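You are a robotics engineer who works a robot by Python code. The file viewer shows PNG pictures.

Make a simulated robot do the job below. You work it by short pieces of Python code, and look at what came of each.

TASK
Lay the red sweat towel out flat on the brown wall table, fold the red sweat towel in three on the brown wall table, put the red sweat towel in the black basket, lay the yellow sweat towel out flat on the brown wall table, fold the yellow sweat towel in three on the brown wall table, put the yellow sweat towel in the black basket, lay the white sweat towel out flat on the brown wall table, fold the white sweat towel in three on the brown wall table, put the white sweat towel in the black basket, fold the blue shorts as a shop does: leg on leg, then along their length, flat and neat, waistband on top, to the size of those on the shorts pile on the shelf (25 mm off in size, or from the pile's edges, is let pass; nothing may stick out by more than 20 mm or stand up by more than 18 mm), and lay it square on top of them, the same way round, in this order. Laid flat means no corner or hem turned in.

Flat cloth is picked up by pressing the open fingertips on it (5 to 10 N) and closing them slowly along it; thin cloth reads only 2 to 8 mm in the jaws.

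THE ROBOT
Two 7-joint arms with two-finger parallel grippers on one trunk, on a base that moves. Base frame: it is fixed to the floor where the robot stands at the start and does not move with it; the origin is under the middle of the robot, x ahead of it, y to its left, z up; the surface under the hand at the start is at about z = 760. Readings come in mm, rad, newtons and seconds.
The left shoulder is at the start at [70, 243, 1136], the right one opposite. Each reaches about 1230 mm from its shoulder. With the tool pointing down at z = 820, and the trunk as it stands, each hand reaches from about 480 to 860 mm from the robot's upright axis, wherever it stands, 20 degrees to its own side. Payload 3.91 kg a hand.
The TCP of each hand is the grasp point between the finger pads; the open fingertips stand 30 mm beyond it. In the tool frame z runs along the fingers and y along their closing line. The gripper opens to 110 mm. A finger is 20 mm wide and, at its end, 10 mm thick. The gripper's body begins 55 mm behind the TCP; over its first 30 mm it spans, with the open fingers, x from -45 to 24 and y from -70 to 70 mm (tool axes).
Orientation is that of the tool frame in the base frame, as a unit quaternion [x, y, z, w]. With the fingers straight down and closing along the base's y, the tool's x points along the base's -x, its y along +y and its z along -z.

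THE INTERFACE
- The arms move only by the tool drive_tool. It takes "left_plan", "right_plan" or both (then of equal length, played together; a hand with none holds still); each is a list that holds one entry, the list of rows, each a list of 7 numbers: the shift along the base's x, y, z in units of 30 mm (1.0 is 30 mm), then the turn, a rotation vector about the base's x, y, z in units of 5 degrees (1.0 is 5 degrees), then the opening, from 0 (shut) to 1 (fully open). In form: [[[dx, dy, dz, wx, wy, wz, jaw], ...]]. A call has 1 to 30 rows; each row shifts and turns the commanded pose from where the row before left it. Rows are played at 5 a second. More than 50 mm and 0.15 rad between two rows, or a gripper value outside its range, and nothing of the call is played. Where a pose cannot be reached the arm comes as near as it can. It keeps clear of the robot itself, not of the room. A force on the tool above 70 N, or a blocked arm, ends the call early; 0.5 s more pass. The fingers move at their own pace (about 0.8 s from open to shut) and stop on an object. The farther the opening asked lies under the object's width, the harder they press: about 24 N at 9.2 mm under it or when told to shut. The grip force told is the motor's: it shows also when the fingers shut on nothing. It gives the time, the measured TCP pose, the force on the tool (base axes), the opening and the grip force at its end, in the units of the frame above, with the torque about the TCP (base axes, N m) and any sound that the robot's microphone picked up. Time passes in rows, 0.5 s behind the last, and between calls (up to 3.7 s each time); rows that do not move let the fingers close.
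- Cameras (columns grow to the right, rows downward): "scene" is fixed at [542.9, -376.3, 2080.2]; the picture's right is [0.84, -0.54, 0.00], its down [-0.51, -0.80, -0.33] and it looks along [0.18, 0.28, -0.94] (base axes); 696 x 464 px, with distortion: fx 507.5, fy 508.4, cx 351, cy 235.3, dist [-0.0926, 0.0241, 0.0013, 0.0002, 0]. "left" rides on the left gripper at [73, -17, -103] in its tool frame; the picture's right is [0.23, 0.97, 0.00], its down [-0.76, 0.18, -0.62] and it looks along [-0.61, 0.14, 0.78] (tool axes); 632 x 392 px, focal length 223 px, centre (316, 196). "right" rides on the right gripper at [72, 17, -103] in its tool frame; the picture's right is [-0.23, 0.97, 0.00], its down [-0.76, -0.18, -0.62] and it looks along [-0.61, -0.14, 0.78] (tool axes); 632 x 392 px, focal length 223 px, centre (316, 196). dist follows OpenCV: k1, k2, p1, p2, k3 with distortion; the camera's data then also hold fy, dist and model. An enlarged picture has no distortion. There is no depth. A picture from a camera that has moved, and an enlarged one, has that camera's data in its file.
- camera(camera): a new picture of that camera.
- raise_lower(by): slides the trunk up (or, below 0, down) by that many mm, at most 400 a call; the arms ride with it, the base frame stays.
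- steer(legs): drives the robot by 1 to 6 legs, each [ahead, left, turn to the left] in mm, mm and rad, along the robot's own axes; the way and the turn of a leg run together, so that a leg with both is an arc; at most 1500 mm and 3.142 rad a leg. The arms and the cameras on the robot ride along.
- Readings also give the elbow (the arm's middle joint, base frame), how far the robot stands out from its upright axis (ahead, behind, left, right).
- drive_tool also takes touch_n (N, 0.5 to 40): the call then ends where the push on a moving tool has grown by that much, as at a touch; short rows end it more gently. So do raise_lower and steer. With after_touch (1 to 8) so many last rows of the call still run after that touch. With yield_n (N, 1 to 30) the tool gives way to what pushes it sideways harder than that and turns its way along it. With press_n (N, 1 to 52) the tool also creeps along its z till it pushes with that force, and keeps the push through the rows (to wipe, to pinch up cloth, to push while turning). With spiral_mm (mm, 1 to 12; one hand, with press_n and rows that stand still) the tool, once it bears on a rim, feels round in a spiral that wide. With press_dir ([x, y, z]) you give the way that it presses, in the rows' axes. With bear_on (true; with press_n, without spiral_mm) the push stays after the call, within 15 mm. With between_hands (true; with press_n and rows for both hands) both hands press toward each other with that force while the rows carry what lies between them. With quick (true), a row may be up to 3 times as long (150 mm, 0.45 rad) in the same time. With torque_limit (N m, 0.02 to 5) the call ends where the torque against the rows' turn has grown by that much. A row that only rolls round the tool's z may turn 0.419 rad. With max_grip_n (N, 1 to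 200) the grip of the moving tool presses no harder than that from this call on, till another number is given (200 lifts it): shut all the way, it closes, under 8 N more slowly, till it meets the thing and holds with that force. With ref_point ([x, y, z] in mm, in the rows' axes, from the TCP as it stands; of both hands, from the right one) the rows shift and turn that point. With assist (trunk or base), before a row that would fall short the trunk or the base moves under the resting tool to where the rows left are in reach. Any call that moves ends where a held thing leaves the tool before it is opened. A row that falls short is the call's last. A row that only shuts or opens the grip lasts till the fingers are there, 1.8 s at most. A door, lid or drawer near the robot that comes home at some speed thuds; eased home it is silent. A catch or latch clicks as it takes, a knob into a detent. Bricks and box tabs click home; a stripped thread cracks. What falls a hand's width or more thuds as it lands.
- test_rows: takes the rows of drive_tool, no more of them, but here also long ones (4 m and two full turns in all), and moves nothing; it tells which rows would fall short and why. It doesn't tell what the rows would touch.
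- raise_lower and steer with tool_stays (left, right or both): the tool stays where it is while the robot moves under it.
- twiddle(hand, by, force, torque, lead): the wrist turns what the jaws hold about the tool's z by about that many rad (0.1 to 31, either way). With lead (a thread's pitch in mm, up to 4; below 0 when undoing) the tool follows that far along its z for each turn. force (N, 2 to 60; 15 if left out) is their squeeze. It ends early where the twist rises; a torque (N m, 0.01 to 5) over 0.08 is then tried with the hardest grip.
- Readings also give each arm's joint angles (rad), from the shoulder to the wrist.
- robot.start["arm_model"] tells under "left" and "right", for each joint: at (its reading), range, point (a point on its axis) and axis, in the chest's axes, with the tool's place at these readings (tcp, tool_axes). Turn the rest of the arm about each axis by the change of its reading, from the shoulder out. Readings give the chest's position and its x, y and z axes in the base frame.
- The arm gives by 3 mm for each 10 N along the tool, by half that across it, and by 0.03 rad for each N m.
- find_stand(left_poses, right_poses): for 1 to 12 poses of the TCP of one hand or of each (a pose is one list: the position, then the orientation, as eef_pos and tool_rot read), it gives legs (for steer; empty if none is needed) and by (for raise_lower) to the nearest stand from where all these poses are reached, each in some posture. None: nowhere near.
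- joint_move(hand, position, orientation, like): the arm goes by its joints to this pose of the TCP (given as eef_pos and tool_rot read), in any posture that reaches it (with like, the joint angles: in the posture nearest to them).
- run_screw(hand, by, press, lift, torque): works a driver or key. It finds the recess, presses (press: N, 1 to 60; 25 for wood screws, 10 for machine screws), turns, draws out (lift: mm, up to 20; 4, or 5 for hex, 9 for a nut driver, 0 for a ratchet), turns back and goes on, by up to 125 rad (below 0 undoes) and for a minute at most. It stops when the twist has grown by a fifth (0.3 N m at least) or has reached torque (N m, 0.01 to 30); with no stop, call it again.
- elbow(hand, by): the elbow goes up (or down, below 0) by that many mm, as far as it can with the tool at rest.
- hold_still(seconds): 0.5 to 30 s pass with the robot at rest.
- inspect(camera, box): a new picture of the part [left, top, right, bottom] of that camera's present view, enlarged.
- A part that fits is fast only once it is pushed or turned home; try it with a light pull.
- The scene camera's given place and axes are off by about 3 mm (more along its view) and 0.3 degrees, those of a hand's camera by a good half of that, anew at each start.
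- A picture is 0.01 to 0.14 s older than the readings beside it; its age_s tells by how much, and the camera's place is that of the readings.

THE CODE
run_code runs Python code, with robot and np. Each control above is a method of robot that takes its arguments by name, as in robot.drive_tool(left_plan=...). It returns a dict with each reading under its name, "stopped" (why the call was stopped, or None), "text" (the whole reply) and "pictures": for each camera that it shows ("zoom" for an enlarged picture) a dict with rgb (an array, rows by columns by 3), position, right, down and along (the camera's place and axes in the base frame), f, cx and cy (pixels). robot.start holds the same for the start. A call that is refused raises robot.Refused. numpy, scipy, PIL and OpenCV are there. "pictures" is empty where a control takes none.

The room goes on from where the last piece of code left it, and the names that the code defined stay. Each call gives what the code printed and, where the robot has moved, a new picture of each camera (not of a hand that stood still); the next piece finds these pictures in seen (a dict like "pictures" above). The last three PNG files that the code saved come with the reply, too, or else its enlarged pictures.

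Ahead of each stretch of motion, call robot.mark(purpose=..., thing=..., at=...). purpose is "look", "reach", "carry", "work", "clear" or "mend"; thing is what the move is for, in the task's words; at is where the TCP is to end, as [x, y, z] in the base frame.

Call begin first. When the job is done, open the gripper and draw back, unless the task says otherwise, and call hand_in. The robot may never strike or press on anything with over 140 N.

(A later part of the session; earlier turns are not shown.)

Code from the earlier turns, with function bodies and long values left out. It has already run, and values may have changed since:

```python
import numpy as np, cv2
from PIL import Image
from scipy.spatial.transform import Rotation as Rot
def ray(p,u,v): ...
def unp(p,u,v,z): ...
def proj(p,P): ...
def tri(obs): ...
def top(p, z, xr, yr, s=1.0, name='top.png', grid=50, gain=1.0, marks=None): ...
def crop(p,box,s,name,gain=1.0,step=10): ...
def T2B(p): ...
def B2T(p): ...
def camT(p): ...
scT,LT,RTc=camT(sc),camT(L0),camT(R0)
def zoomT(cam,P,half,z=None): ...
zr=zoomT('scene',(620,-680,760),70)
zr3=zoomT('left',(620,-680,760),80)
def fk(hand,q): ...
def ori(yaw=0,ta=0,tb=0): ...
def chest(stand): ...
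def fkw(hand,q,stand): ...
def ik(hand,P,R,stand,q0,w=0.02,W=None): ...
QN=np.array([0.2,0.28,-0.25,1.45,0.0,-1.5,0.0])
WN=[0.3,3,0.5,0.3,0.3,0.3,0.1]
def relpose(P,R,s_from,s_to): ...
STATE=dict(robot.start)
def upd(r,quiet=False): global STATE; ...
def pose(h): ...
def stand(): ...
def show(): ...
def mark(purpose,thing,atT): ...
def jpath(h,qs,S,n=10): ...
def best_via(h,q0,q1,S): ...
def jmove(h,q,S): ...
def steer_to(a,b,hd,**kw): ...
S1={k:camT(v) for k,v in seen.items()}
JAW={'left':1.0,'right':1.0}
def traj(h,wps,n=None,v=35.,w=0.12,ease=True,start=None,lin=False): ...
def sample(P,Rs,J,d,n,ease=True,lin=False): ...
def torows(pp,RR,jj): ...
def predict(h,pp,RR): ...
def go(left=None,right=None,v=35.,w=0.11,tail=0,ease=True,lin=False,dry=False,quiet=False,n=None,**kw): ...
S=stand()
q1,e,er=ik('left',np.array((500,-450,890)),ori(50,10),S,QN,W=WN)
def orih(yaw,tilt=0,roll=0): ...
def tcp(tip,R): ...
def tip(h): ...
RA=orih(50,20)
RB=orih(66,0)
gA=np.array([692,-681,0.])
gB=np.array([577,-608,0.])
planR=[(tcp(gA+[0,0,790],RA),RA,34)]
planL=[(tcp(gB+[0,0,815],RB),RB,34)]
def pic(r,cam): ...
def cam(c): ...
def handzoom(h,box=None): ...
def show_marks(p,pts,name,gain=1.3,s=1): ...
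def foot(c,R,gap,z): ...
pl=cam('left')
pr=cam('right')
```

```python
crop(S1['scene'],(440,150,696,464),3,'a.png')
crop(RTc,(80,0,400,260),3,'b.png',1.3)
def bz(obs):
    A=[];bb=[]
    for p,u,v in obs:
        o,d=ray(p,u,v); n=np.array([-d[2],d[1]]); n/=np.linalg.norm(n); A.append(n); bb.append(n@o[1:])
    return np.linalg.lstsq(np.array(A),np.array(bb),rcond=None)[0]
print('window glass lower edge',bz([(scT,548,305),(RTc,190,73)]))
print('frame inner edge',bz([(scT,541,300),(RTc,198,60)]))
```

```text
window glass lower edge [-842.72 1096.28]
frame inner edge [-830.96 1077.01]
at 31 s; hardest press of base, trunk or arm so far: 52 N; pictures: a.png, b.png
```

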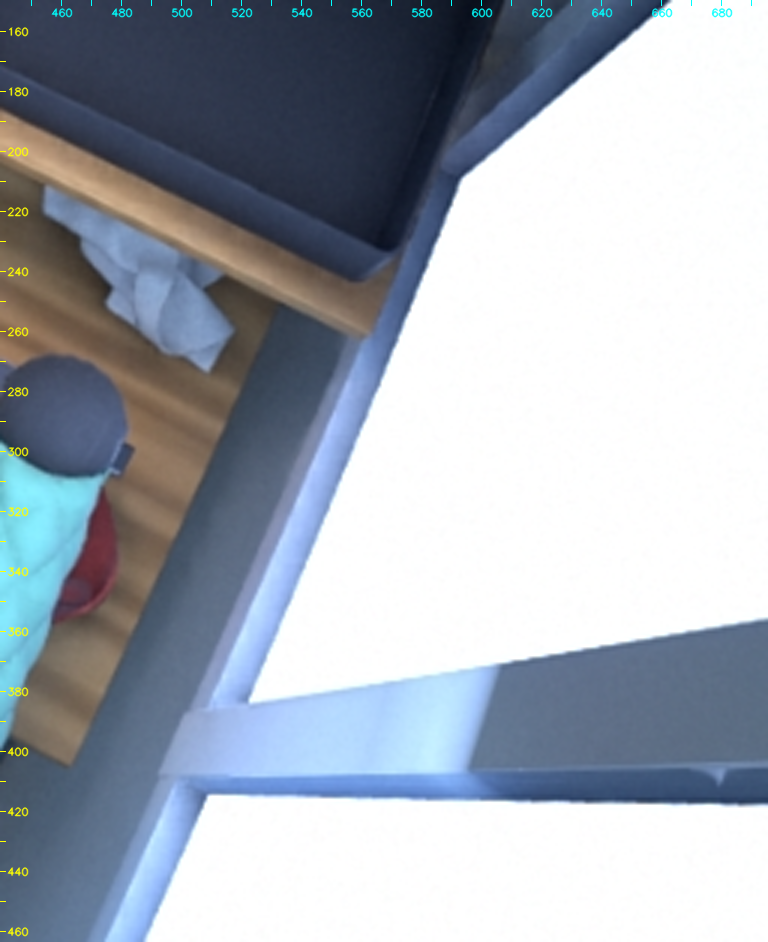

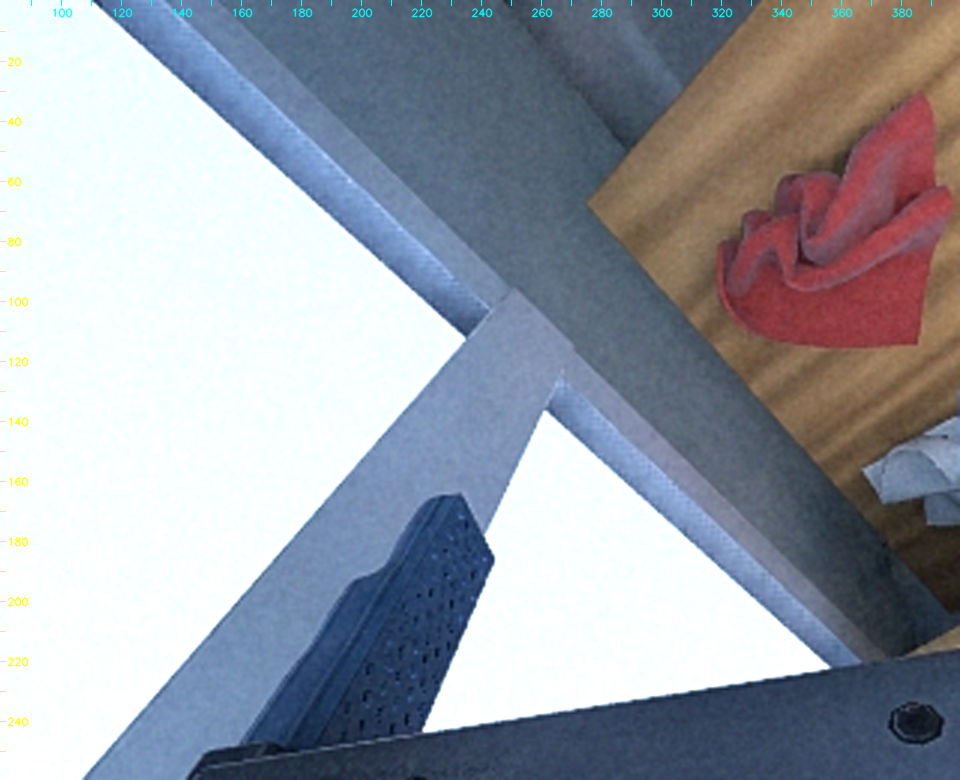

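```python
def swivel(h,angs):
    S=stand(); pts=fkw(h,np.array(STATE[h+'_joint angles']),S)[2]; s,e,w=pts[1],pts[3],pts[5]; ax=(w-s)/np.linalg.norm(w-s)
    return [(a,(s+Rot.from_rotvec(ax*np.radians(a)).apply(e-s)).round()) for a in angs]
print(swivel('right',range(-10,35,5)))
_go=go
def guard(right,left=None,v=35.,w=0.11):
    t=traj('right',right,v=v,w=w); pp,RR,_=sample(*t,max(4,int(t[3].sum())),False)
    S=stand(); q=np.array(STATE['right_joint angles']); m=0
    for i in range(1,len(pp)):
        q,e,er=ik('right',pp[i],RR[i].as_matrix(),S,q,w=0.01); p,R,pts=fkw('right',q,S)
        c=p+R@np.array([73,17,-103.])
        m=min(m,pts[3][1]-55,pts[5][1]-50,c[1]-30,(p+R@[0,80,-70])[1],(p+R@[0,-80,-70])[1])
    return m
def go(left=None,right=None,wall=-805,**kw):
    if right:
        m=guard(right)
        if kw.get('dry'): print('right arm reaches b',round(m))
        elif m<wall: raise RuntimeError('too near the wall %d'%m)
    return _go(left=left,right=right,**kw)
mark('mend','right arm clear of the wall',pose('right')[0])
r=upd(robot.elbow(hand='right',by=-40)); print(r['text'][-200:])
```

```text
[(-10, array([ 134., -824., 1025.])), (-5, array([ 130., -800., 1010.])), (0, array([ 127., -775.,  996.])), (5, array([ 125., -750.,  984.])), (10, array([ 125., -723.,  974.])), (15, array([ 126., -696.,  966.])), (20, array([ 129., -668.,  960.])), (25, array([ 133., -641.,  955.])), (30, array([ 139., -613.,  953.]))]
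t 31.5 stopped None stand [ -68.  -301.8   -7.4 1465.8]
  l tcp [ 572.1 -599.5  846.6] z [ 0. -0. -1.] y [-0.91  0.42 -0.  ] gap 34.2 g 0.0 F [ 0.3  0.2 -0.2] elb [ 284. -179.  997.] q [ 0.46 -0.08 -0.87  1.38  0.29 -1.73  2.15]
  r tcp [ 679.2 -678.8  820.6] z [ 0.23  0.25 -0.94] y [-0.73  0.68  0.  ] gap 34.2 g 0.0 F [0.2 0.1 0. ] elb [ 124. -778.  997.] q [ 0.3   0.41 -0.33  1.5   0.69 -1.38 -0.69]
.0]
chest position: [109.5, -291.0, 1465.8]
chest axes: [[0.9313, 0.3639, -0.0152], [-0.364, 0.9314, 0.0012], [0.0146, 0.0044, 0.9999]]
hardest press of base, trunk or arm so far: 52 N
stops so far: 1
at 32 s; hardest press of base, trunk or arm so far: 52 N; pictures: scene
```

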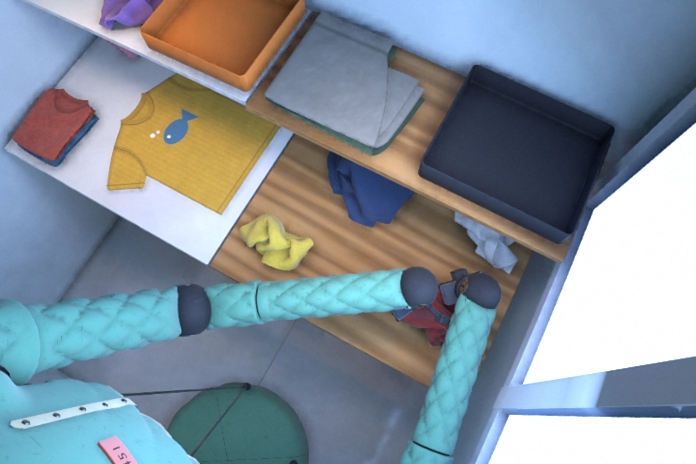

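```python
print(r['text'])
```

```text
t: 31.5
left_eef_pos: [790.6, -248.3, 846.6]
left_tool_rot: [0.731, -0.682, 0.001, -0.001]
left_ft_force: [0.2, 0.3, -0.2]
left_ft_torque: [-0.03, 0.04, 0.0]
left_finger_gap: 34.2
left_grasp_force: 0.0
left_joint angles: [0.464, -0.084, -0.867, 1.379, 0.29, -1.73, 2.15]
left_elbow: [335.0, -19.0, 997.0]
right_eef_pos: [922.7, -266.0, 820.6]
right_tool_rot: [-0.606, 0.776, 0.108, 0.135]
right_ft_force: [0.1, 0.2, 0.0]
right_ft_torque: [-0.03, 0.02, 0.0]
right_finger_gap: 34.2
right_grasp_force: 0.0
right_joint angles: [0.298, 0.407, -0.33, 1.501, 0.691, -1.384, -0.691]
right_elbow: [484.0, -621.0, 997.0]
right hand out of reach, approached as far as the arm can: row 1
the right forearm leant on something, up to 34 N
trunk travel left (down, up): [-911.0, 29.0]
robot x, y, heading: [86.3, -297.1, 0.375]
stands out: [840.0, 270.0, 310.0, 540.0]
chest position: [109.5, -291.0, 1465.8]
chest axes: [[0.9313, 0.3639, -0.0152], [-0.364, 0.9314, 0.0012], [0.0146, 0.0044, 0.9999]]
hardest press of base, trunk or arm so far: 52 N
stops so far: 1
at 32 s; hardest press of base, trunk or arm so far: 52 N; pictures: none, as the robot has not moved
```

```python
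def extra(r): print([l for l in r['text'].split('\n') if not any(l.startswith(x) for x in ('t:','left_','right_','trunk travel','robot x','stands out','chest'))])
mark('mend','right arm clear of the wall',pose('right')[0])
r=steer_to(-60,-222,-7.4,tool_stays='both'); extra(r)
```

```text
t 32.4 stopped None stand [ -67.5 -296.1   -7.5 1465.5]
  l tcp [ 571.5 -599.3  846.5] z [ 0.  0. -1.] y [-0.91  0.42 -0.  ] gap 34.2 g 0.0 F [ 0.1 -0.  -0.3] elb [ 285. -177.  997.] q [ 0.47 -0.09 -0.87  1.37  0.29 -1.73  2.15]
  r tcp [ 679.2 -679.9  820.7] z [ 0.23  0.25 -0.94] y [-0.73  0.68  0.  ] gap 34.2 g 0.2 F [ 0.2 -0.   0.2] elb [ 124. -774.  998.] q [ 0.3   0.41 -0.33  1.5   0.7  -1.38 -0.7 ]
['the right forearm leant on something, up to 22 N', 'hardest press of base, trunk or arm so far: 52 N', 'stops so far: 1', 'cut short: leg 1']
at 32 s; hardest press of base, trunk or arm so far: 52 N; pictures: scene
```

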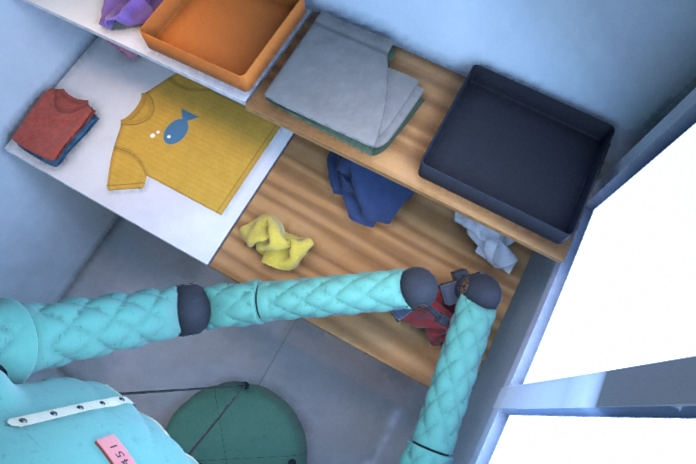

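```python
def tr(h,d,n=2):
    return robot.test_rows(**{h+'_plan':[[[*(T2B(d)/30).tolist(),0,0,0,JAW[h]]]*n]})['text']
print(tr('left',(2.5,-4,-25)))
print(tr('right',(2.5,-4,-14)))
print(tr('right',(0,0,0)))
print(tr('left',(0,20,0)))
print(tr('right',(10,-10,0)))
```

```text
every row is in reach
every row is in reach
every row is in reach
every row is in reach
every row is in reach
at 32 s; hardest press of base, trunk or arm so far: 52 N; pictures: scene
```

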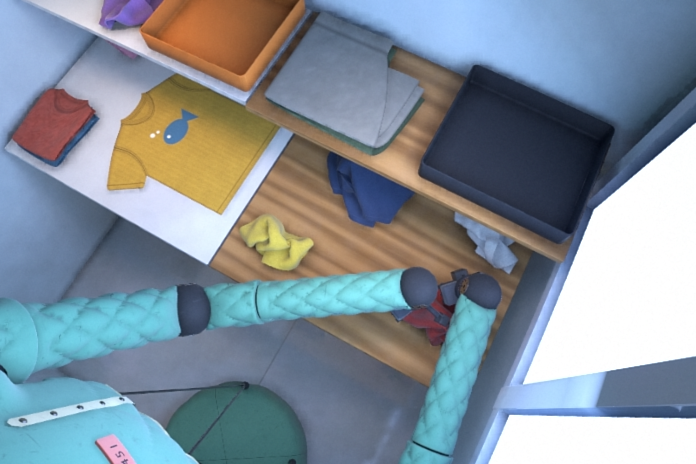

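```python
r=steer_to(-60,-222,-7.4,tool_stays='both'); extra(r)
```

```text
t 33.4 stopped None stand [ -64.2 -293.3   -7.4 1465.5]
  l tcp [ 571.2 -599.5  846.4] z [ 0.  0. -1.] y [-0.91  0.42 -0.  ] gap 34.2 g 0.2 F [ 0.2 -0.2  0. ] elb [ 286. -176.  998.] q [ 0.47 -0.1  -0.87  1.36  0.28 -1.73  2.15]
  r tcp [ 679.2 -680.4  820.5] z [ 0.23  0.25 -0.94] y [-0.73  0.68  0.  ] gap 34.2 g 0.1 F [-0.   0.1  0.1] elb [ 123. -772.  999.] q [ 0.3   0.42 -0.32  1.5   0.7  -1.38 -0.7 ]
['hardest press of base, trunk or arm so far: 52 N', 'stops so far: 1', 'cut short: leg 1']
at 33 s; hardest press of base, trunk or arm so far: 52 N; pictures: scene
```

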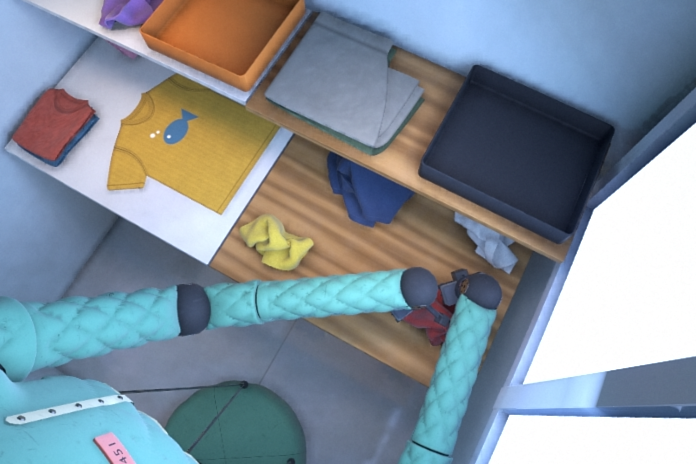

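```python
r=upd(robot.elbow(hand='right',by=-35)); extra(r)
```

```text
t 34.0 stopped None stand [ -64.3 -293.4   -7.4 1465.5]
  l tcp [ 571.1 -598.7  846.5] z [ 0.  0. -1.] y [-0.91  0.42 -0.  ] gap 34.2 g 0.0 F [ 0.3 -0.3 -0.3] elb [ 285. -175.  998.] q [ 0.47 -0.1  -0.87  1.37  0.28 -1.73  2.15]
  r tcp [ 678.7 -679.8  821.2] z [ 0.23  0.25 -0.94] y [-0.73  0.68  0.  ] gap 34.2 g 0.1 F [-0.1  0.3  0.1] elb [ 123. -773.  999.] q [ 0.3   0.42 -0.32  1.5   0.7  -1.39 -0.7 ]
['right hand out of reach, approached as far as the arm can: row 1', 'hardest press of base, trunk or arm so far: 52 N', 'stops so far: 1']
at 34 s; hardest press of base, trunk or arm so far: 52 N; pictures: scene
```

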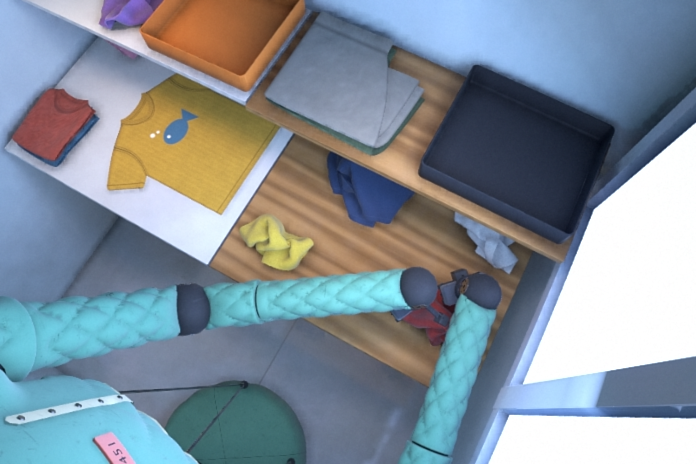

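```python
def boxpts(p,R,h):
    g=np.stack(np.meshgrid(np.linspace(-45,24,8),np.linspace(-70,70,15),np.linspace(-130,-55,9),indexing='ij'),-1).reshape(-1,3)
    c=np.stack(np.meshgrid(np.linspace(55,100,4),np.linspace(-20,20,4)+(17 if h=='right' else -17),np.linspace(-135,-90,4),indexing='ij'),-1).reshape(-1,3)
    return p+np.r_[g,c]@R.T
from scipy.spatial import cKDTree
def handgap(pl,Rl,pr,Rr): return cKDTree(boxpts(pl,Rl,'left')).query(boxpts(pr,Rr,'right'))[0].min()
pr_,Rr_=pose('right'); pl_,Rl_=pose('left')
print('now',handgap(pl_,Rl_,pr_,Rr_))
for yaw in (66,50,35,20,0,-24):
    print(yaw,[round(handgap(np.array([574,-609,z]),orih(yaw),pr_,Rr_)) for z in (846,820,795)])
zl=handzoom('left',(216,40,416,170))
print(tri([(zr,141,246),(zr3,353,22)]))
top(zl,772,(530,650),(-680,-560),6,'top.png',10,1.5)
```

```text
now 2.8758593511425095
66 [0, 1, 2]
50 [4, 4, 3]
35 [1, 0, 1]
20 [1, 1, 1]
0 [1, 2, 2]
-24 [3, 2, 1]
(array([ 554.16, -584.83,  773.13]), [2.3, 2.3])
at 34 s; hardest press of base, trunk or arm so far: 52 N; pictures: top.png
```

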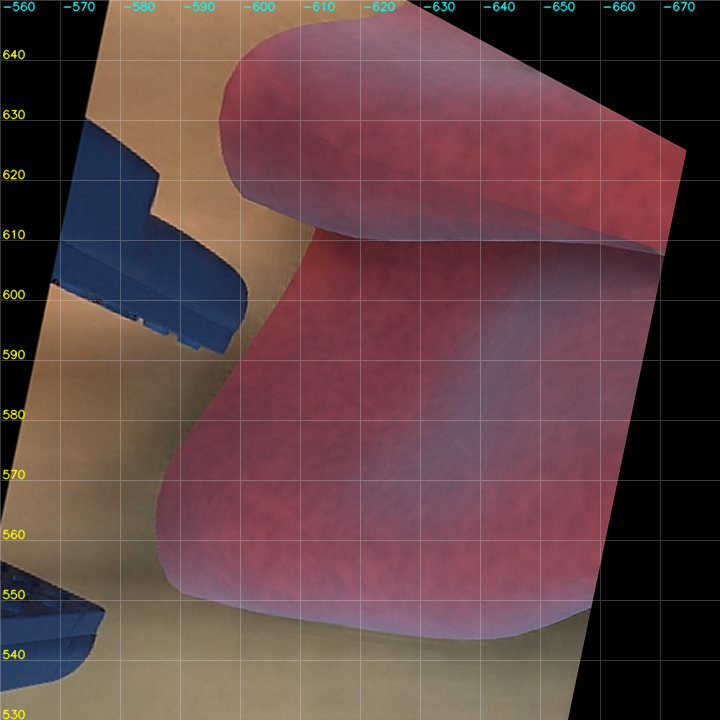

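```python
mark('mend','right arm clear of the wall',pose('right')[0]+[24,58,0])
r=steer_to(-40,-235,-7.4); extra(r)
RA=orih(-40,30); gA=np.array([693,-700,0.])
RW=orih(10,10)
planR=[((600,-660,860),orih(30,12),34),((470,-680,860),RW,34),((470,-680,860),RW,34)]
planL=[((575,-500,860),orih(45,10),34),((600,-560,865),orih(0,22),34),(tcp(gA+[0,0,785],RA),RA,34)]
go(left=planL,right=planR,dry=True)
```

```text
t 35.6 stopped None stand [ -41.8 -231.2   -7.5 1465.5]
  l tcp [ 594.6 -538.7  847.4] z [ 0. -0. -1.] y [-0.91  0.42 -0.  ] gap 34.2 g 0.0 F [ 0.3 -0.4  0.1] elb [ 308. -116.  998.] q [ 0.47 -0.1  -0.87  1.37  0.28 -1.73  2.15]
  r tcp [ 702.7 -619.8  822.1] z [ 0.23  0.25 -0.94] y [-0.73  0.68  0.  ] gap 34.2 g 0.0 F [0.  0.2 0.3] elb [ 146. -714.  999.] q [ 0.3   0.42 -0.32  1.5   0.7  -1.39 -0.7 ]
['hardest press of base, trunk or arm so far: 52 N', 'stops so far: 1']
right arm reaches b -797
left pred q min [ 0.48 -0.15 -1.43  0.96  0.27 -1.79  0.73] max [ 0.81  0.02 -0.89  1.47  0.46 -0.93  2.13] err 0 0 elbow b -167.0 -65.0 end [ 432. -167. 1107.]
   wrist-shelf 162.0
right pred q min [-0.16  0.44 -0.31  1.5   0.49 -1.59 -0.68] max [ 0.28  0.52 -0.05  1.99  0.7  -1.4  -0.06] err 0 0 elbow b -744.0 -720.0 end [ -72. -726.  987.]
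   wrist-shelf 131.0
rows 20
every row is in reach
at 36 s; hardest press of base, trunk or arm so far: 52 N; pictures: scene, right, left
```

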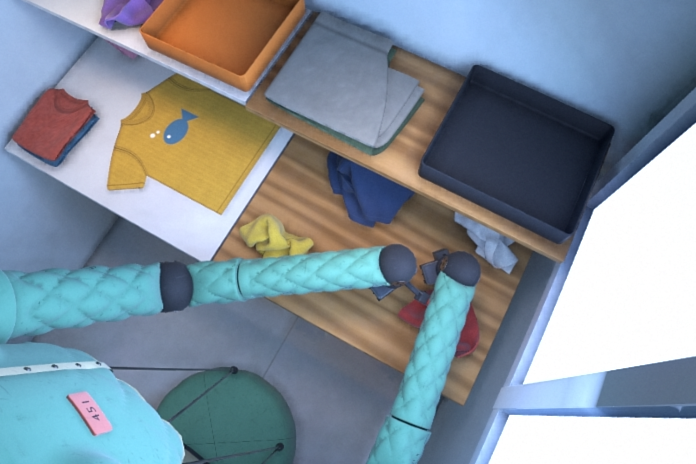

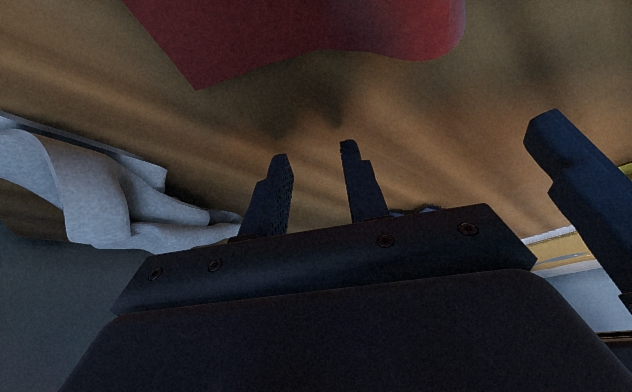

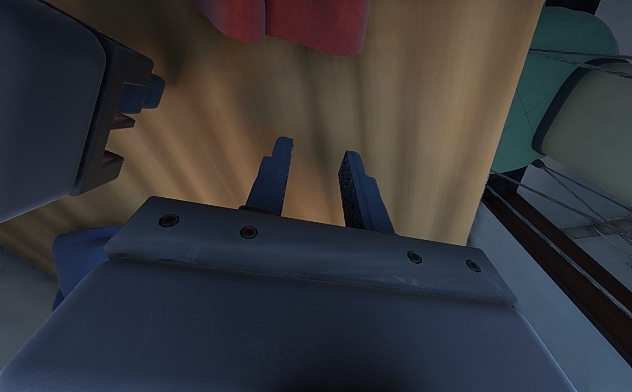

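```python
planR=[((620,-660,860),orih(35,8),34),((470,-670,860),orih(10,5),34),((470,-670,860),orih(10,5),34)]
planL=[((585,-480,860),orih(45,10),34),((620,-520,865),orih(-5,22),34),(tcp(gA+[0,0,785],RA),RA,34)]
def gapcheck(planL,planR):
    tl=traj('left',planL); trr=traj('right',planR)
    if len(planL)==len(planR): d=np.maximum(tl[3],trr[3]); tl=(*tl[:3],d); trr=(*trr[:3],d)
    a=sample(*tl,14,False); b=sample(*trr,14,False)
    print('hand gaps',[round(handgap(a[0][i],a[1][i].as_matrix(),b[0][i],b[1][i].as_matrix())) for i in range(15)])
gapcheck(planL,planR); print(guard(planR))
mark('reach','red sweat towel',planL[-1][0])
r=go(left=planL,right=planR)
pl=handzoom('left',(216,60,416,190)); show_marks(pl,foot(gA,RA,34,764),'l.png',1.4,1)
```

```text
hand gaps [3, 7, 23, 24, 24, 30, 34, 35, 40, 46, 48, 40, 27, 28, 55]
-804.4528310670911
t 41.1 stopped None stand [ -41.9 -231.6   -7.5 1465.2]
  l tcp [ 681.4 -691.6  810.5] z [ 0.38 -0.32 -0.87] y [ 0.64  0.77 -0.  ] gap 34.2 g 0.0 F [-1.   0.8  0.4] elb [ 429. -168. 1104.] q [ 0.81 -0.15 -1.4   0.99  0.44 -0.96  0.72]
  r tcp [ 470.1 -668.8  860.1] z [ 0.09  0.02 -1.  ] y [-0.18  0.98  0.  ] gap 34.2 g 0.2 F [ 0.3 -0.1  0. ] elb [ -52. -733.  987.] q [-0.11  0.5  -0.12  1.99  0.48 -1.68 -0.01]
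["left joints allow a turn about the tool's z of: [4.189, -1.396]", "right joints allow a turn about the tool's z of: [2.094, -3.491]", 'hardest press of base, trunk or arm so far: 52 N', 'stops so far: 1']
at 41 s; hardest press of base, trunk or arm so far: 52 N; pictures: scene, right, left, l.png
```

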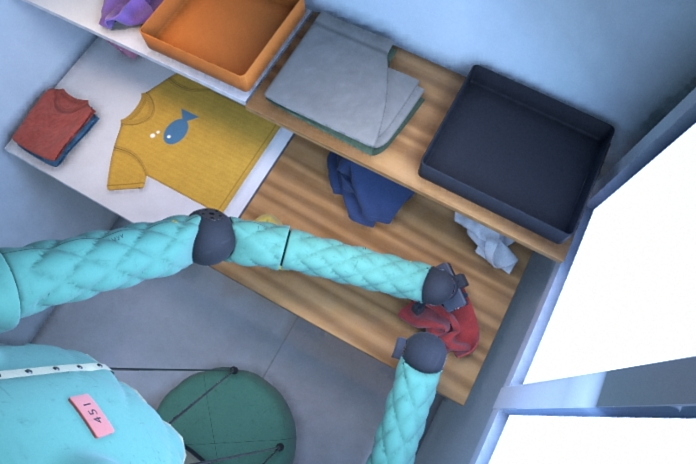

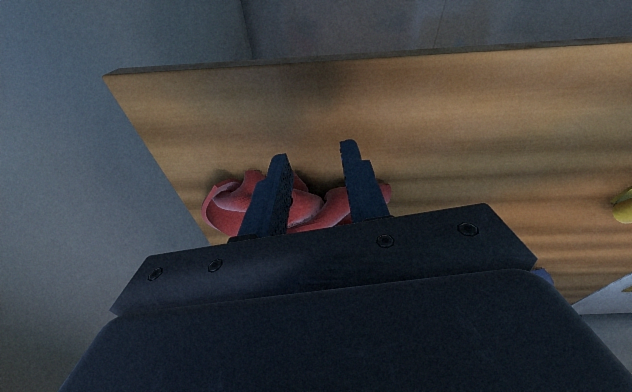

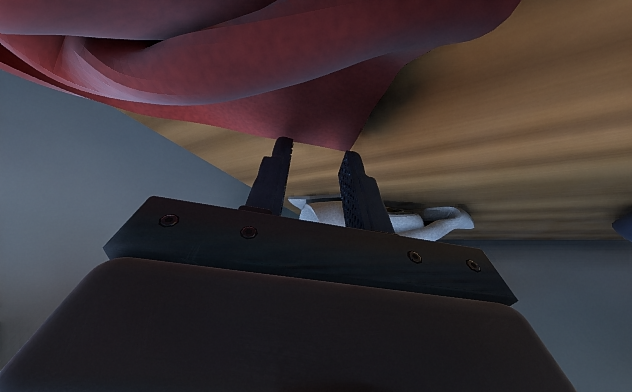

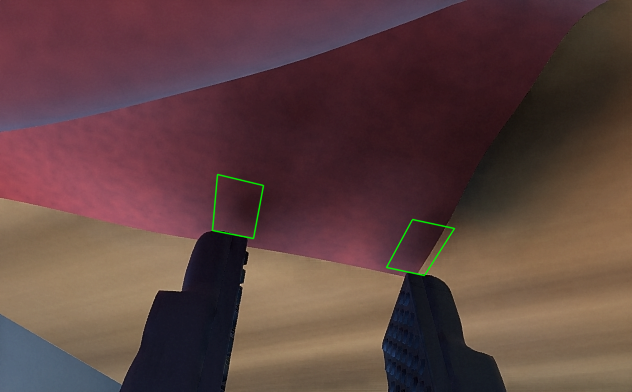

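```python
def pinch(hands,press=7,n_wait=3,n_close=6,n_hold=2,**kw):
    if isinstance(hands,str): hands=[hands]
    plans={}
    for h in hands:
        j=JAW[h]; js=[j]*n_wait+list(np.linspace(j,0,n_close+1)[1:])+[0]*n_hold
        plans[h+'_plan']=[[[0,0,0,0,0,0,float(x)] for x in js]]
    r=robot.drive_tool(**plans,press_n=press,press_dir=[0,0,-1],**kw); upd(r); extra(r)
    for h in hands: JAW[h]=0; print(h,'tip',tip(h).round(1))
    return r
gA2=gA+7*np.array([0.77,-0.64,0])+2.5*np.array([-0.64,-0.77,0])
mark('reach','red sweat towel',tcp(gA2+[0,0,767],RA))
go(left=[(tcp(gA2+[0,0,771],RA),RA,34)],v=8,ease=False,quiet=True)
print(tip('left'),B2T(STATE['left_ft_force']))
r=pinch('left',n_wait=4)
z=handzoom('left',(216,80,416,210))
```

```text
["left joints allow a turn about the tool's z of: [4.189, -1.222]", 'hardest press of base, trunk or arm so far: 52 N', 'stops so far: 1']
[ 696.56 -706.12  771.  ] [-0.43  0.47  0.8 ]
t 46.2 stopped None stand [ -41.9 -231.6   -7.5 1465.3]
  l tcp [ 684.8 -696.2  794.8] z [ 0.39 -0.32 -0.86] y [0.64 0.77 0.  ] gap 3.9 g 24.2 F [-1.3  0.   7.7] elb [ 422. -181. 1103.] q [ 0.8  -0.18 -1.39  0.92  0.42 -0.91  0.7 ]
  r tcp [ 470.  -668.7  860.3] z [ 0.09  0.02 -1.  ] y [-0.18  0.98  0.  ] gap 34.2 g 0.0 F [ 0.2 -0.1  0.2] elb [ -52. -733.  987.] q [-0.11  0.5  -0.12  1.99  0.48 -1.68 -0.01]
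["left joints allow a turn about the tool's z of: [4.189, -1.047]", 'hardest press of base, trunk or arm so far: 52 N', 'stops so far: 1']
left tip [ 696.5 -705.8  768.9]
at 46 s; hardest press of base, trunk or arm so far: 52 N; pictures: scene, left, 064_zoom.png
```

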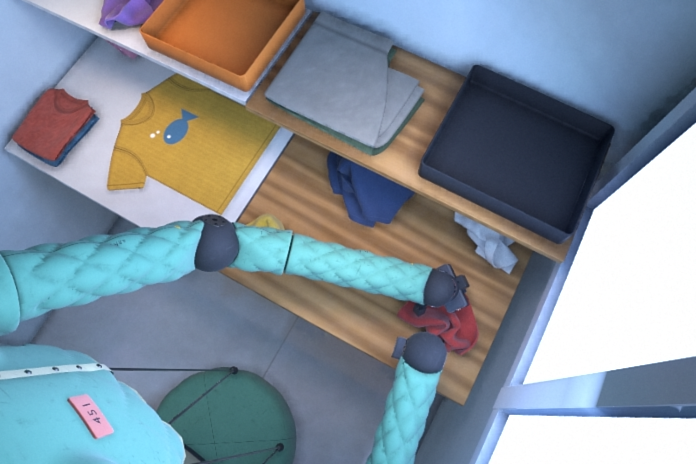

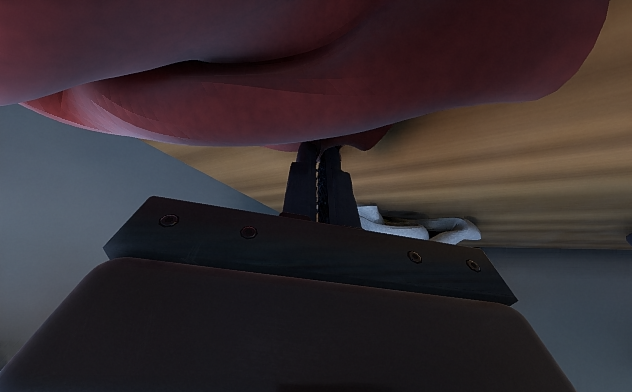

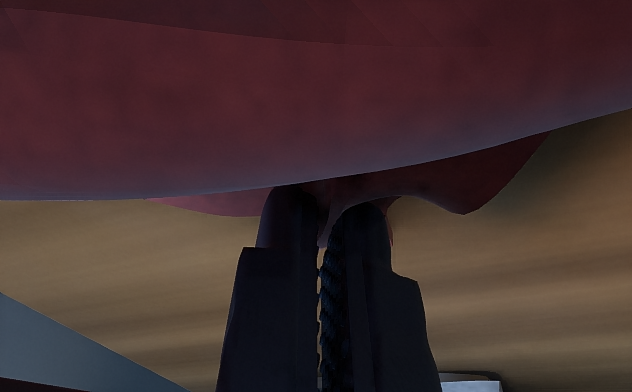

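```python
R1=orih(-10,25)
plan=[(tcp((690,-690,800),RA),RA,0),(tcp((680,-560,850),orih(-25,28)),orih(-25,28),0),(tcp((670,-380,840),R1),R1,0)]
mark('work','red sweat towel',plan[-1][0])
r=go(left=plan,v=28)
z=zoomT('scene',(620,-520,770),110)
```

```text
t 49.6 stopped None stand [ -41.9 -231.6   -7.5 1464.9]
  l tcp [ 657.5 -377.6  865.7] z [ 0.41 -0.07 -0.91] y [ 0.17  0.98 -0.  ] gap 3.4 g 24.2 F [-0.3  0.6  0.2] elb [ 408.  114. 1066.] q [ 0.67  0.37 -1.25  1.69  0.34 -1.4   1.16]
  r tcp [ 470.  -668.7  860.2] z [ 0.09  0.02 -1.  ] y [-0.18  0.98  0.  ] gap 34.2 g 0.0 F [0.2 0.1 0. ] elb [ -52. -734.  987.] q [-0.11  0.5  -0.12  1.99  0.49 -1.68 -0.01]
["left joints allow a turn about the tool's z of: [5.061, -2.618]", 'hardest press of base, trunk or arm so far: 52 N', 'stops so far: 1']
at 50 s; hardest press of base, trunk or arm so far: 52 N; pictures: scene, left, 068_zoom.png
```

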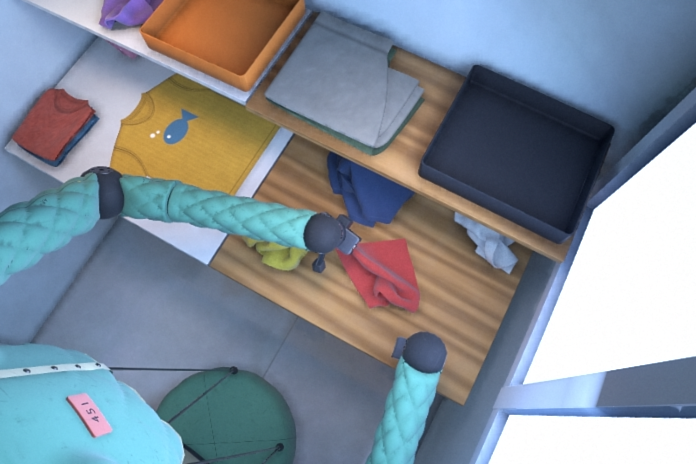

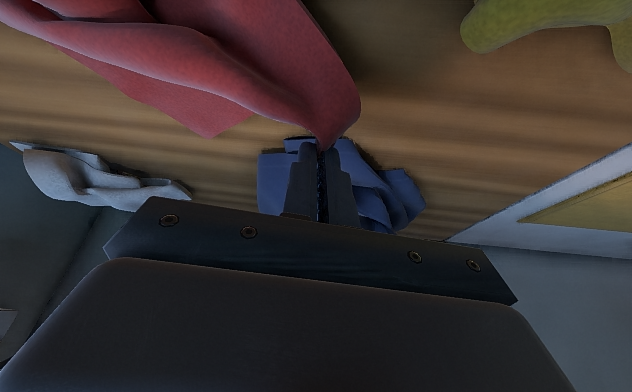

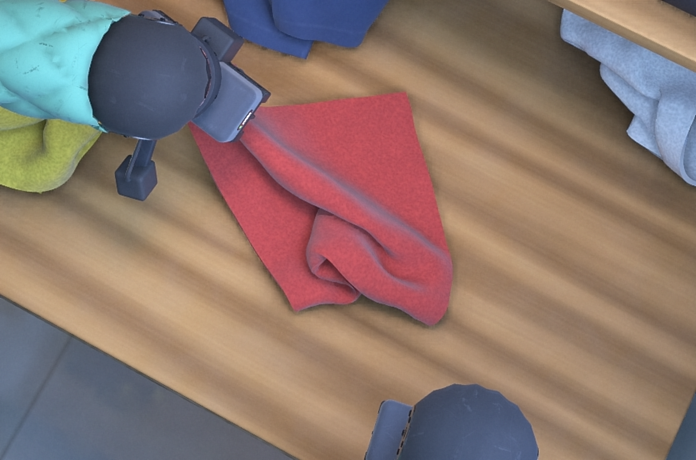

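```python
pl=cam('left'); pr=cam('right')
print('C',unp(z,408,93,764),tri([(z,408,93),(pl,210,138)]),'tip',tip('left'))
print('near',unp(z,297,310,765))
top(z,765,(480,780),(-700,-320),2.5,'top.png',25)
z2=handzoom('left',(30,0,400,200))
Image.fromarray(cv2.resize(pr['rgb'][::-1,::-1],None,fx=1.5,fy=1.5)).save('r.png')
Image.fromarray(np.clip(z2['rgb'][::-1,::-1]*1.4,0,255).astype(np.uint8)).save('l.png')
```

```text
C [ 757.18 -510.59  764.  ] (array([ 759.29, -510.91,  755.36]), [1.2, 1.2]) tip [ 669.84 -379.77  838.44]
near [ 540.7  -514.67  765.  ]
at 50 s; hardest press of base, trunk or arm so far: 52 N; pictures: top.png, r.png, l.png
```

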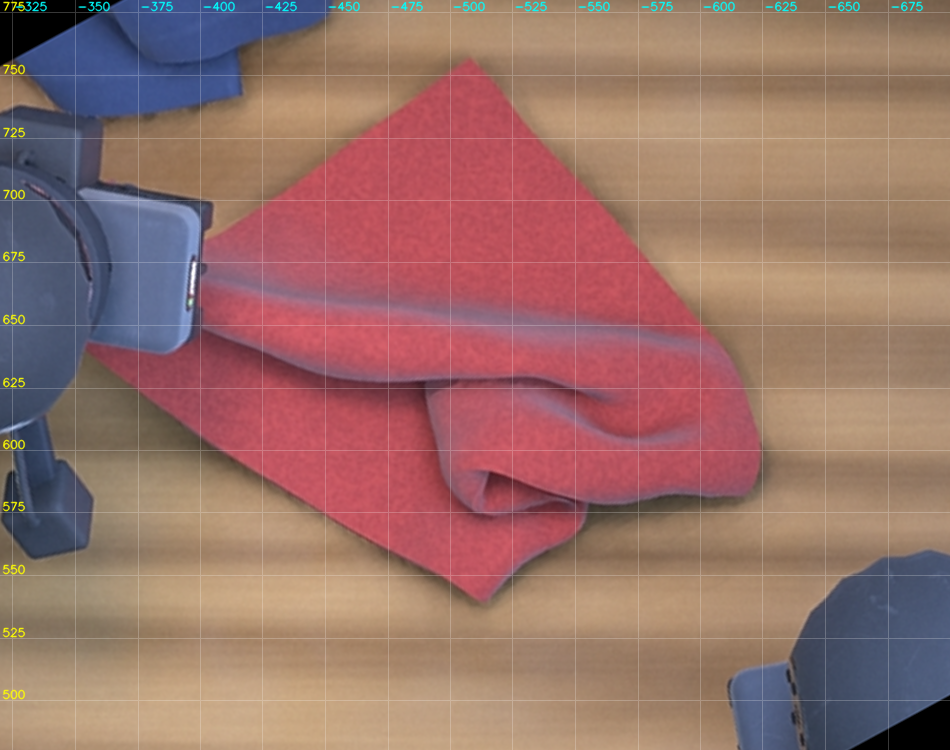

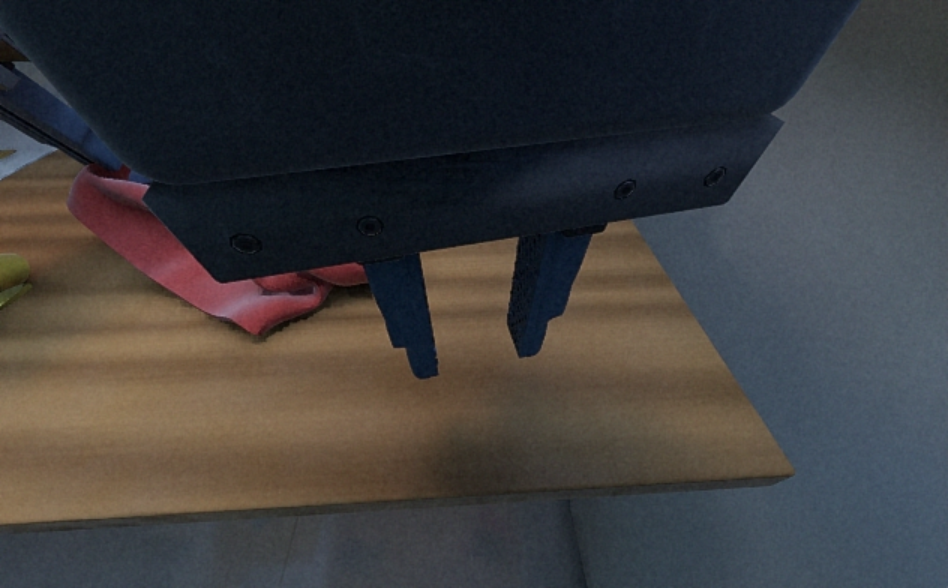

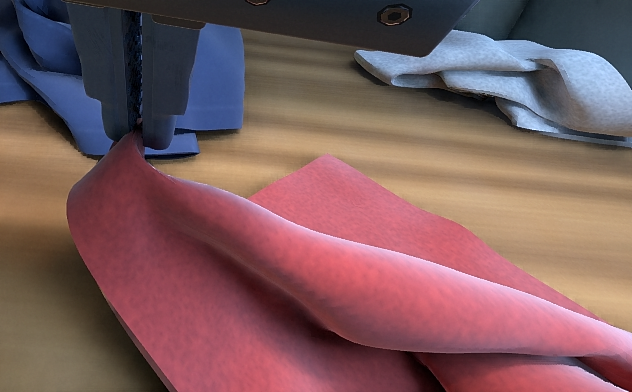

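```python
RC=orih(35,25); gC=np.array([735,-492,0.])
planR=[((640,-590,850),orih(25,18),34),(tcp(gC+[0,0,783],RC),RC,34)]
print(handgap(*pose('left'),planR[-1][0],RC))
go(right=planR,dry=True)
```

```text
6.725692617631261
right arm reaches b -786
right pred q min [-0.09  0.28 -0.37  1.5   0.5  -1.67 -0.43] max [ 0.27  0.5  -0.12  1.96  0.53 -1.26 -0.03] err 0 0 elbow b -734.0 -640.0 end [ 154. -640.  970.]
   wrist-shelf 142.0
rows 12
every row is in reach
at 50 s; hardest press of base, trunk or arm so far: 52 N; pictures: scene
```

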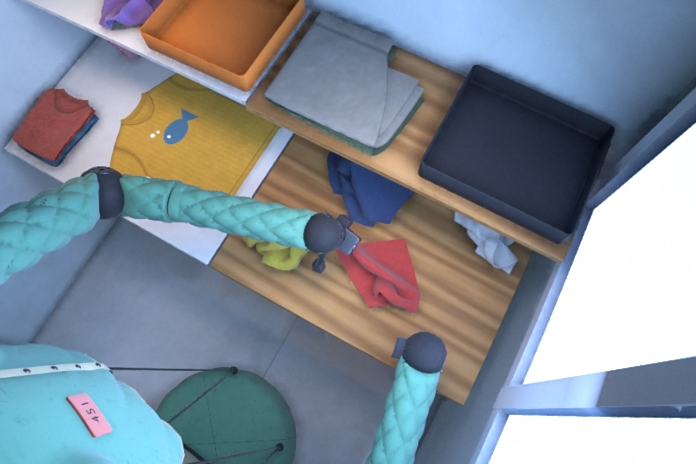

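```python
mark('reach','red sweat towel',planR[-1][0])
r=go(right=planR,v=30)
pr=handzoom('right',(216,60,416,190)); show_marks(pr,foot(gC,RC,34,764),'r.png',1.4,1)
```

```text
t 53.7 stopped None stand [ -41.9 -231.6   -7.5 1465.1]
  l tcp [ 657.9 -376.7  865.4] z [ 0.41 -0.07 -0.91] y [0.17 0.99 0.  ] gap 3.4 g 24.1 F [-0.5  0.5  0.2] elb [ 407.  115. 1066.] q [ 0.67  0.37 -1.25  1.69  0.34 -1.4   1.16]
  r tcp [ 724.7 -499.6  809.6] z [ 0.35  0.24 -0.91] y [-0.57  0.82 -0.  ] gap 34.2 g 0.0 F [ 0.  -0.1  0.2] elb [ 154. -641.  971.] q [ 0.28  0.28 -0.38  1.52  0.52 -1.27 -0.4 ]
["right joints allow a turn about the tool's z of: [1.745, -4.014]", 'hardest press of base, trunk or arm so far: 52 N', 'stops so far: 1']
at 54 s; hardest press of base, trunk or arm so far: 52 N; pictures: scene, right, r.png
```

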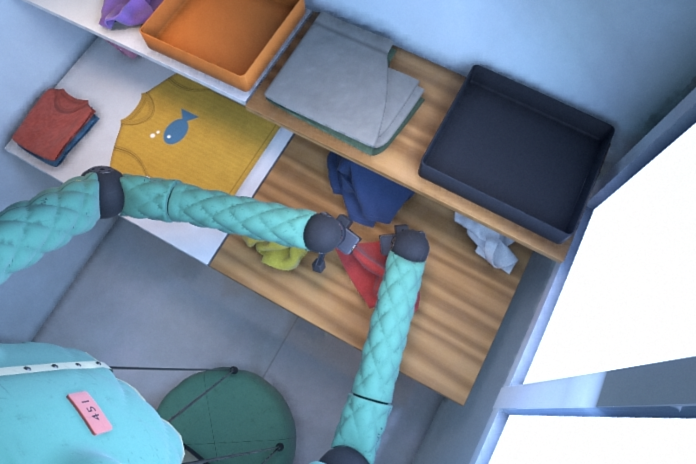

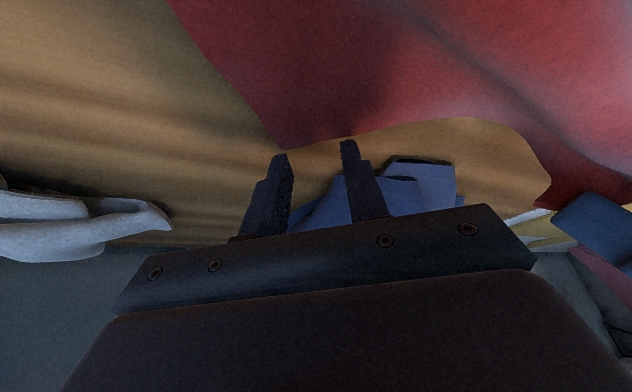

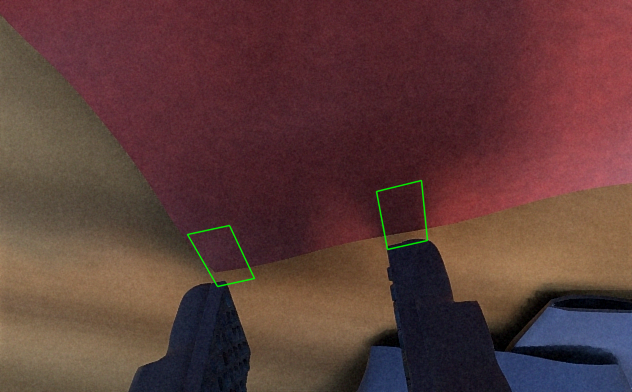

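```python
gC2=gC+1.5*np.array([-0.57,0.82,0])+1*np.array([-0.82,-0.57,0])
mark('reach','red sweat towel',tcp(gC2+[0,0,767],RC))
go(right=[(tcp(gC2+[0,0,770],RC),RC,34)],v=8,ease=False,quiet=True)
r=pinch('right',n_wait=3)
z=handzoom('right',(216,80,416,210))
```

```text
["right joints allow a turn about the tool's z of: [1.745, -4.014]", 'hardest press of base, trunk or arm so far: 52 N', 'stops so far: 1']
t 57.9 stopped None stand [ -41.9 -231.6   -7.5 1465.1]
  l tcp [ 657.8 -376.8  865.3] z [ 0.41 -0.07 -0.91] y [0.17 0.99 0.  ] gap 3.4 g 23.7 F [-0.5  0.3  0.2] elb [ 408.  114. 1066.] q [ 0.67  0.37 -1.25  1.69  0.34 -1.4   1.16]
  r tcp [ 722.9 -498.8  794.9] z [ 0.34  0.25 -0.91] y [-0.58  0.82  0.  ] gap 3.9 g 23.7 F [-0.2  0.9  6.6] elb [ 152. -640.  970.] q [ 0.28  0.28 -0.39  1.5   0.52 -1.24 -0.42]
["right joints allow a turn about the tool's z of: [1.745, -4.189]", 'hardest press of base, trunk or arm so far: 52 N', 'stops so far: 1']
right tip [ 733.2 -491.4  767.7]
at 58 s; hardest press of base, trunk or arm so far: 52 N; pictures: scene, right, 080_zoom.png
```

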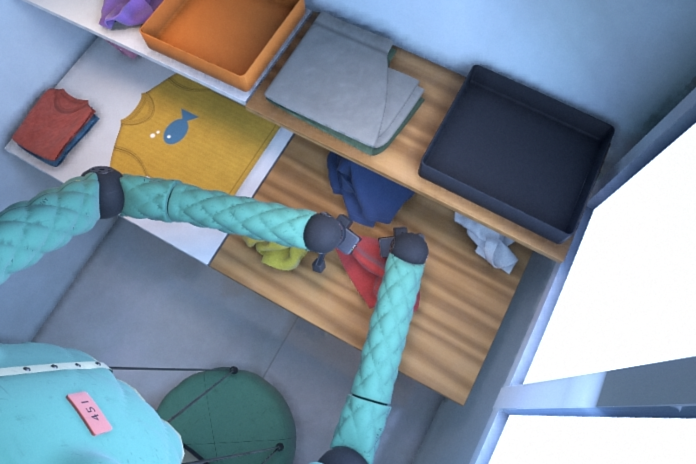

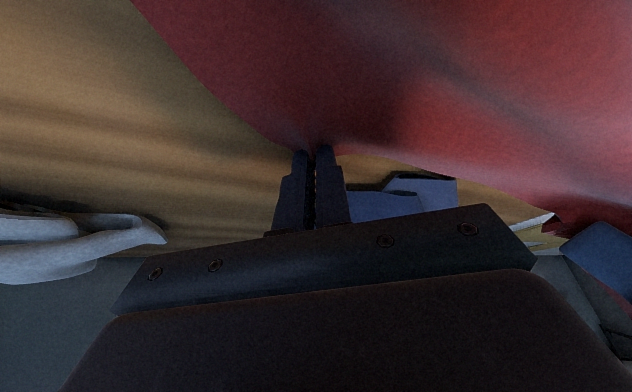

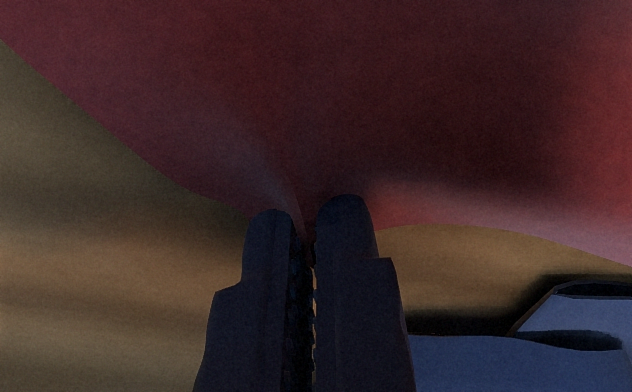

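```python
def W(t,R,g=None): return (tcp(t,R),R,g)
Rh=orih(0,48)
planL=[W((655,-390,880),orih(-5,30),0),W((520,-420,1040),Rh,0)]
planR=[W((665,-550,870),orih(15,30),0),W((520,-595,1040),Rh,0)]
go(left=planL,right=planR,dry=True); gapcheck(planL,planR)
```

```text
right arm reaches b -708
left pred q min [ 0.65  0.26 -1.38  1.67 -0.15 -1.91  1.17] max [ 0.66  0.36 -1.25  2.11  0.33 -1.4   1.44] err 0 0 elbow b 59.0 112.0 end [ 402.   59. 1048.]
   wrist-shelf 182.0
right pred q min [-0.23  0.3  -0.37  1.51  0.26 -1.33 -0.4 ] max [ 0.26  0.33  0.02  2.37  0.53 -1.24  0.1 ] err 0 0 elbow b -653.0 -630.0 end [-101. -630.  953.]
   wrist-shelf 154.0
rows 13
every row is in reach
hand gaps [8, 8, 11, 17, 21, 25, 28, 32, 35, 38, 39, 40, 39, 38, 35]
at 58 s; hardest press of base, trunk or arm so far: 52 N; pictures: scene
```

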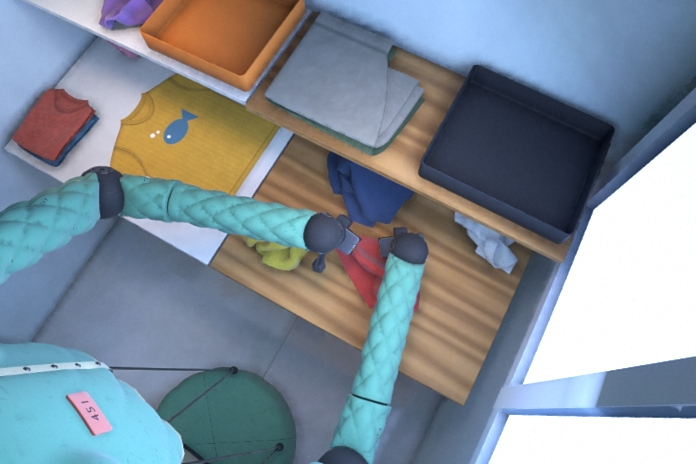

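```python
mark('work','red sweat towel',planR[-1][0])
r=go(left=planL,right=planR,v=28,tail=2)
def flip(p,name,gain=1.4,s=1.5): Image.fromarray(np.clip(cv2.resize(p['rgb'][::-1,::-1],None,fx=s,fy=s,interpolation=cv2.INTER_CUBIC)*float(gain),0,255).astype(np.uint8)).save(name)
z=zoomT('scene',(520,-510,950),110)
```

```text
t 61.5 stopped None stand [ -41.9 -231.6   -7.5 1465.1]
  l tcp [ 497.9 -422.7 1061. ] z [ 0.74 -0.02 -0.67] y [ 0.01  1.   -0.01] gap 3.6 g 24.4 F [ -1.  -11.3   0.9] elb [ 406.   60. 1052.] q [ 0.67  0.27 -1.38  2.13 -0.15 -1.91  1.43]
  r tcp [ 497.2 -593.3 1057.6] z [ 0.74  0.01 -0.67] y [-0.01  1.    0.01] gap 3.9 g 24.4 F [ 0.1 11.9  0.2] elb [ -98. -641.  955.] q [-0.22  0.32 -0.    2.39  0.27 -1.28  0.13]
["left joints allow a turn about the tool's z of: [5.236, -2.269]", "right joints allow a turn about the tool's z of: [1.047, -4.363]", 'hardest press of base, trunk or arm so far: 52 N', 'stops so far: 1']
at 63 s; hardest press of base, trunk or arm so far: 52 N; pictures: scene, right, left, 086_zoom.png
```

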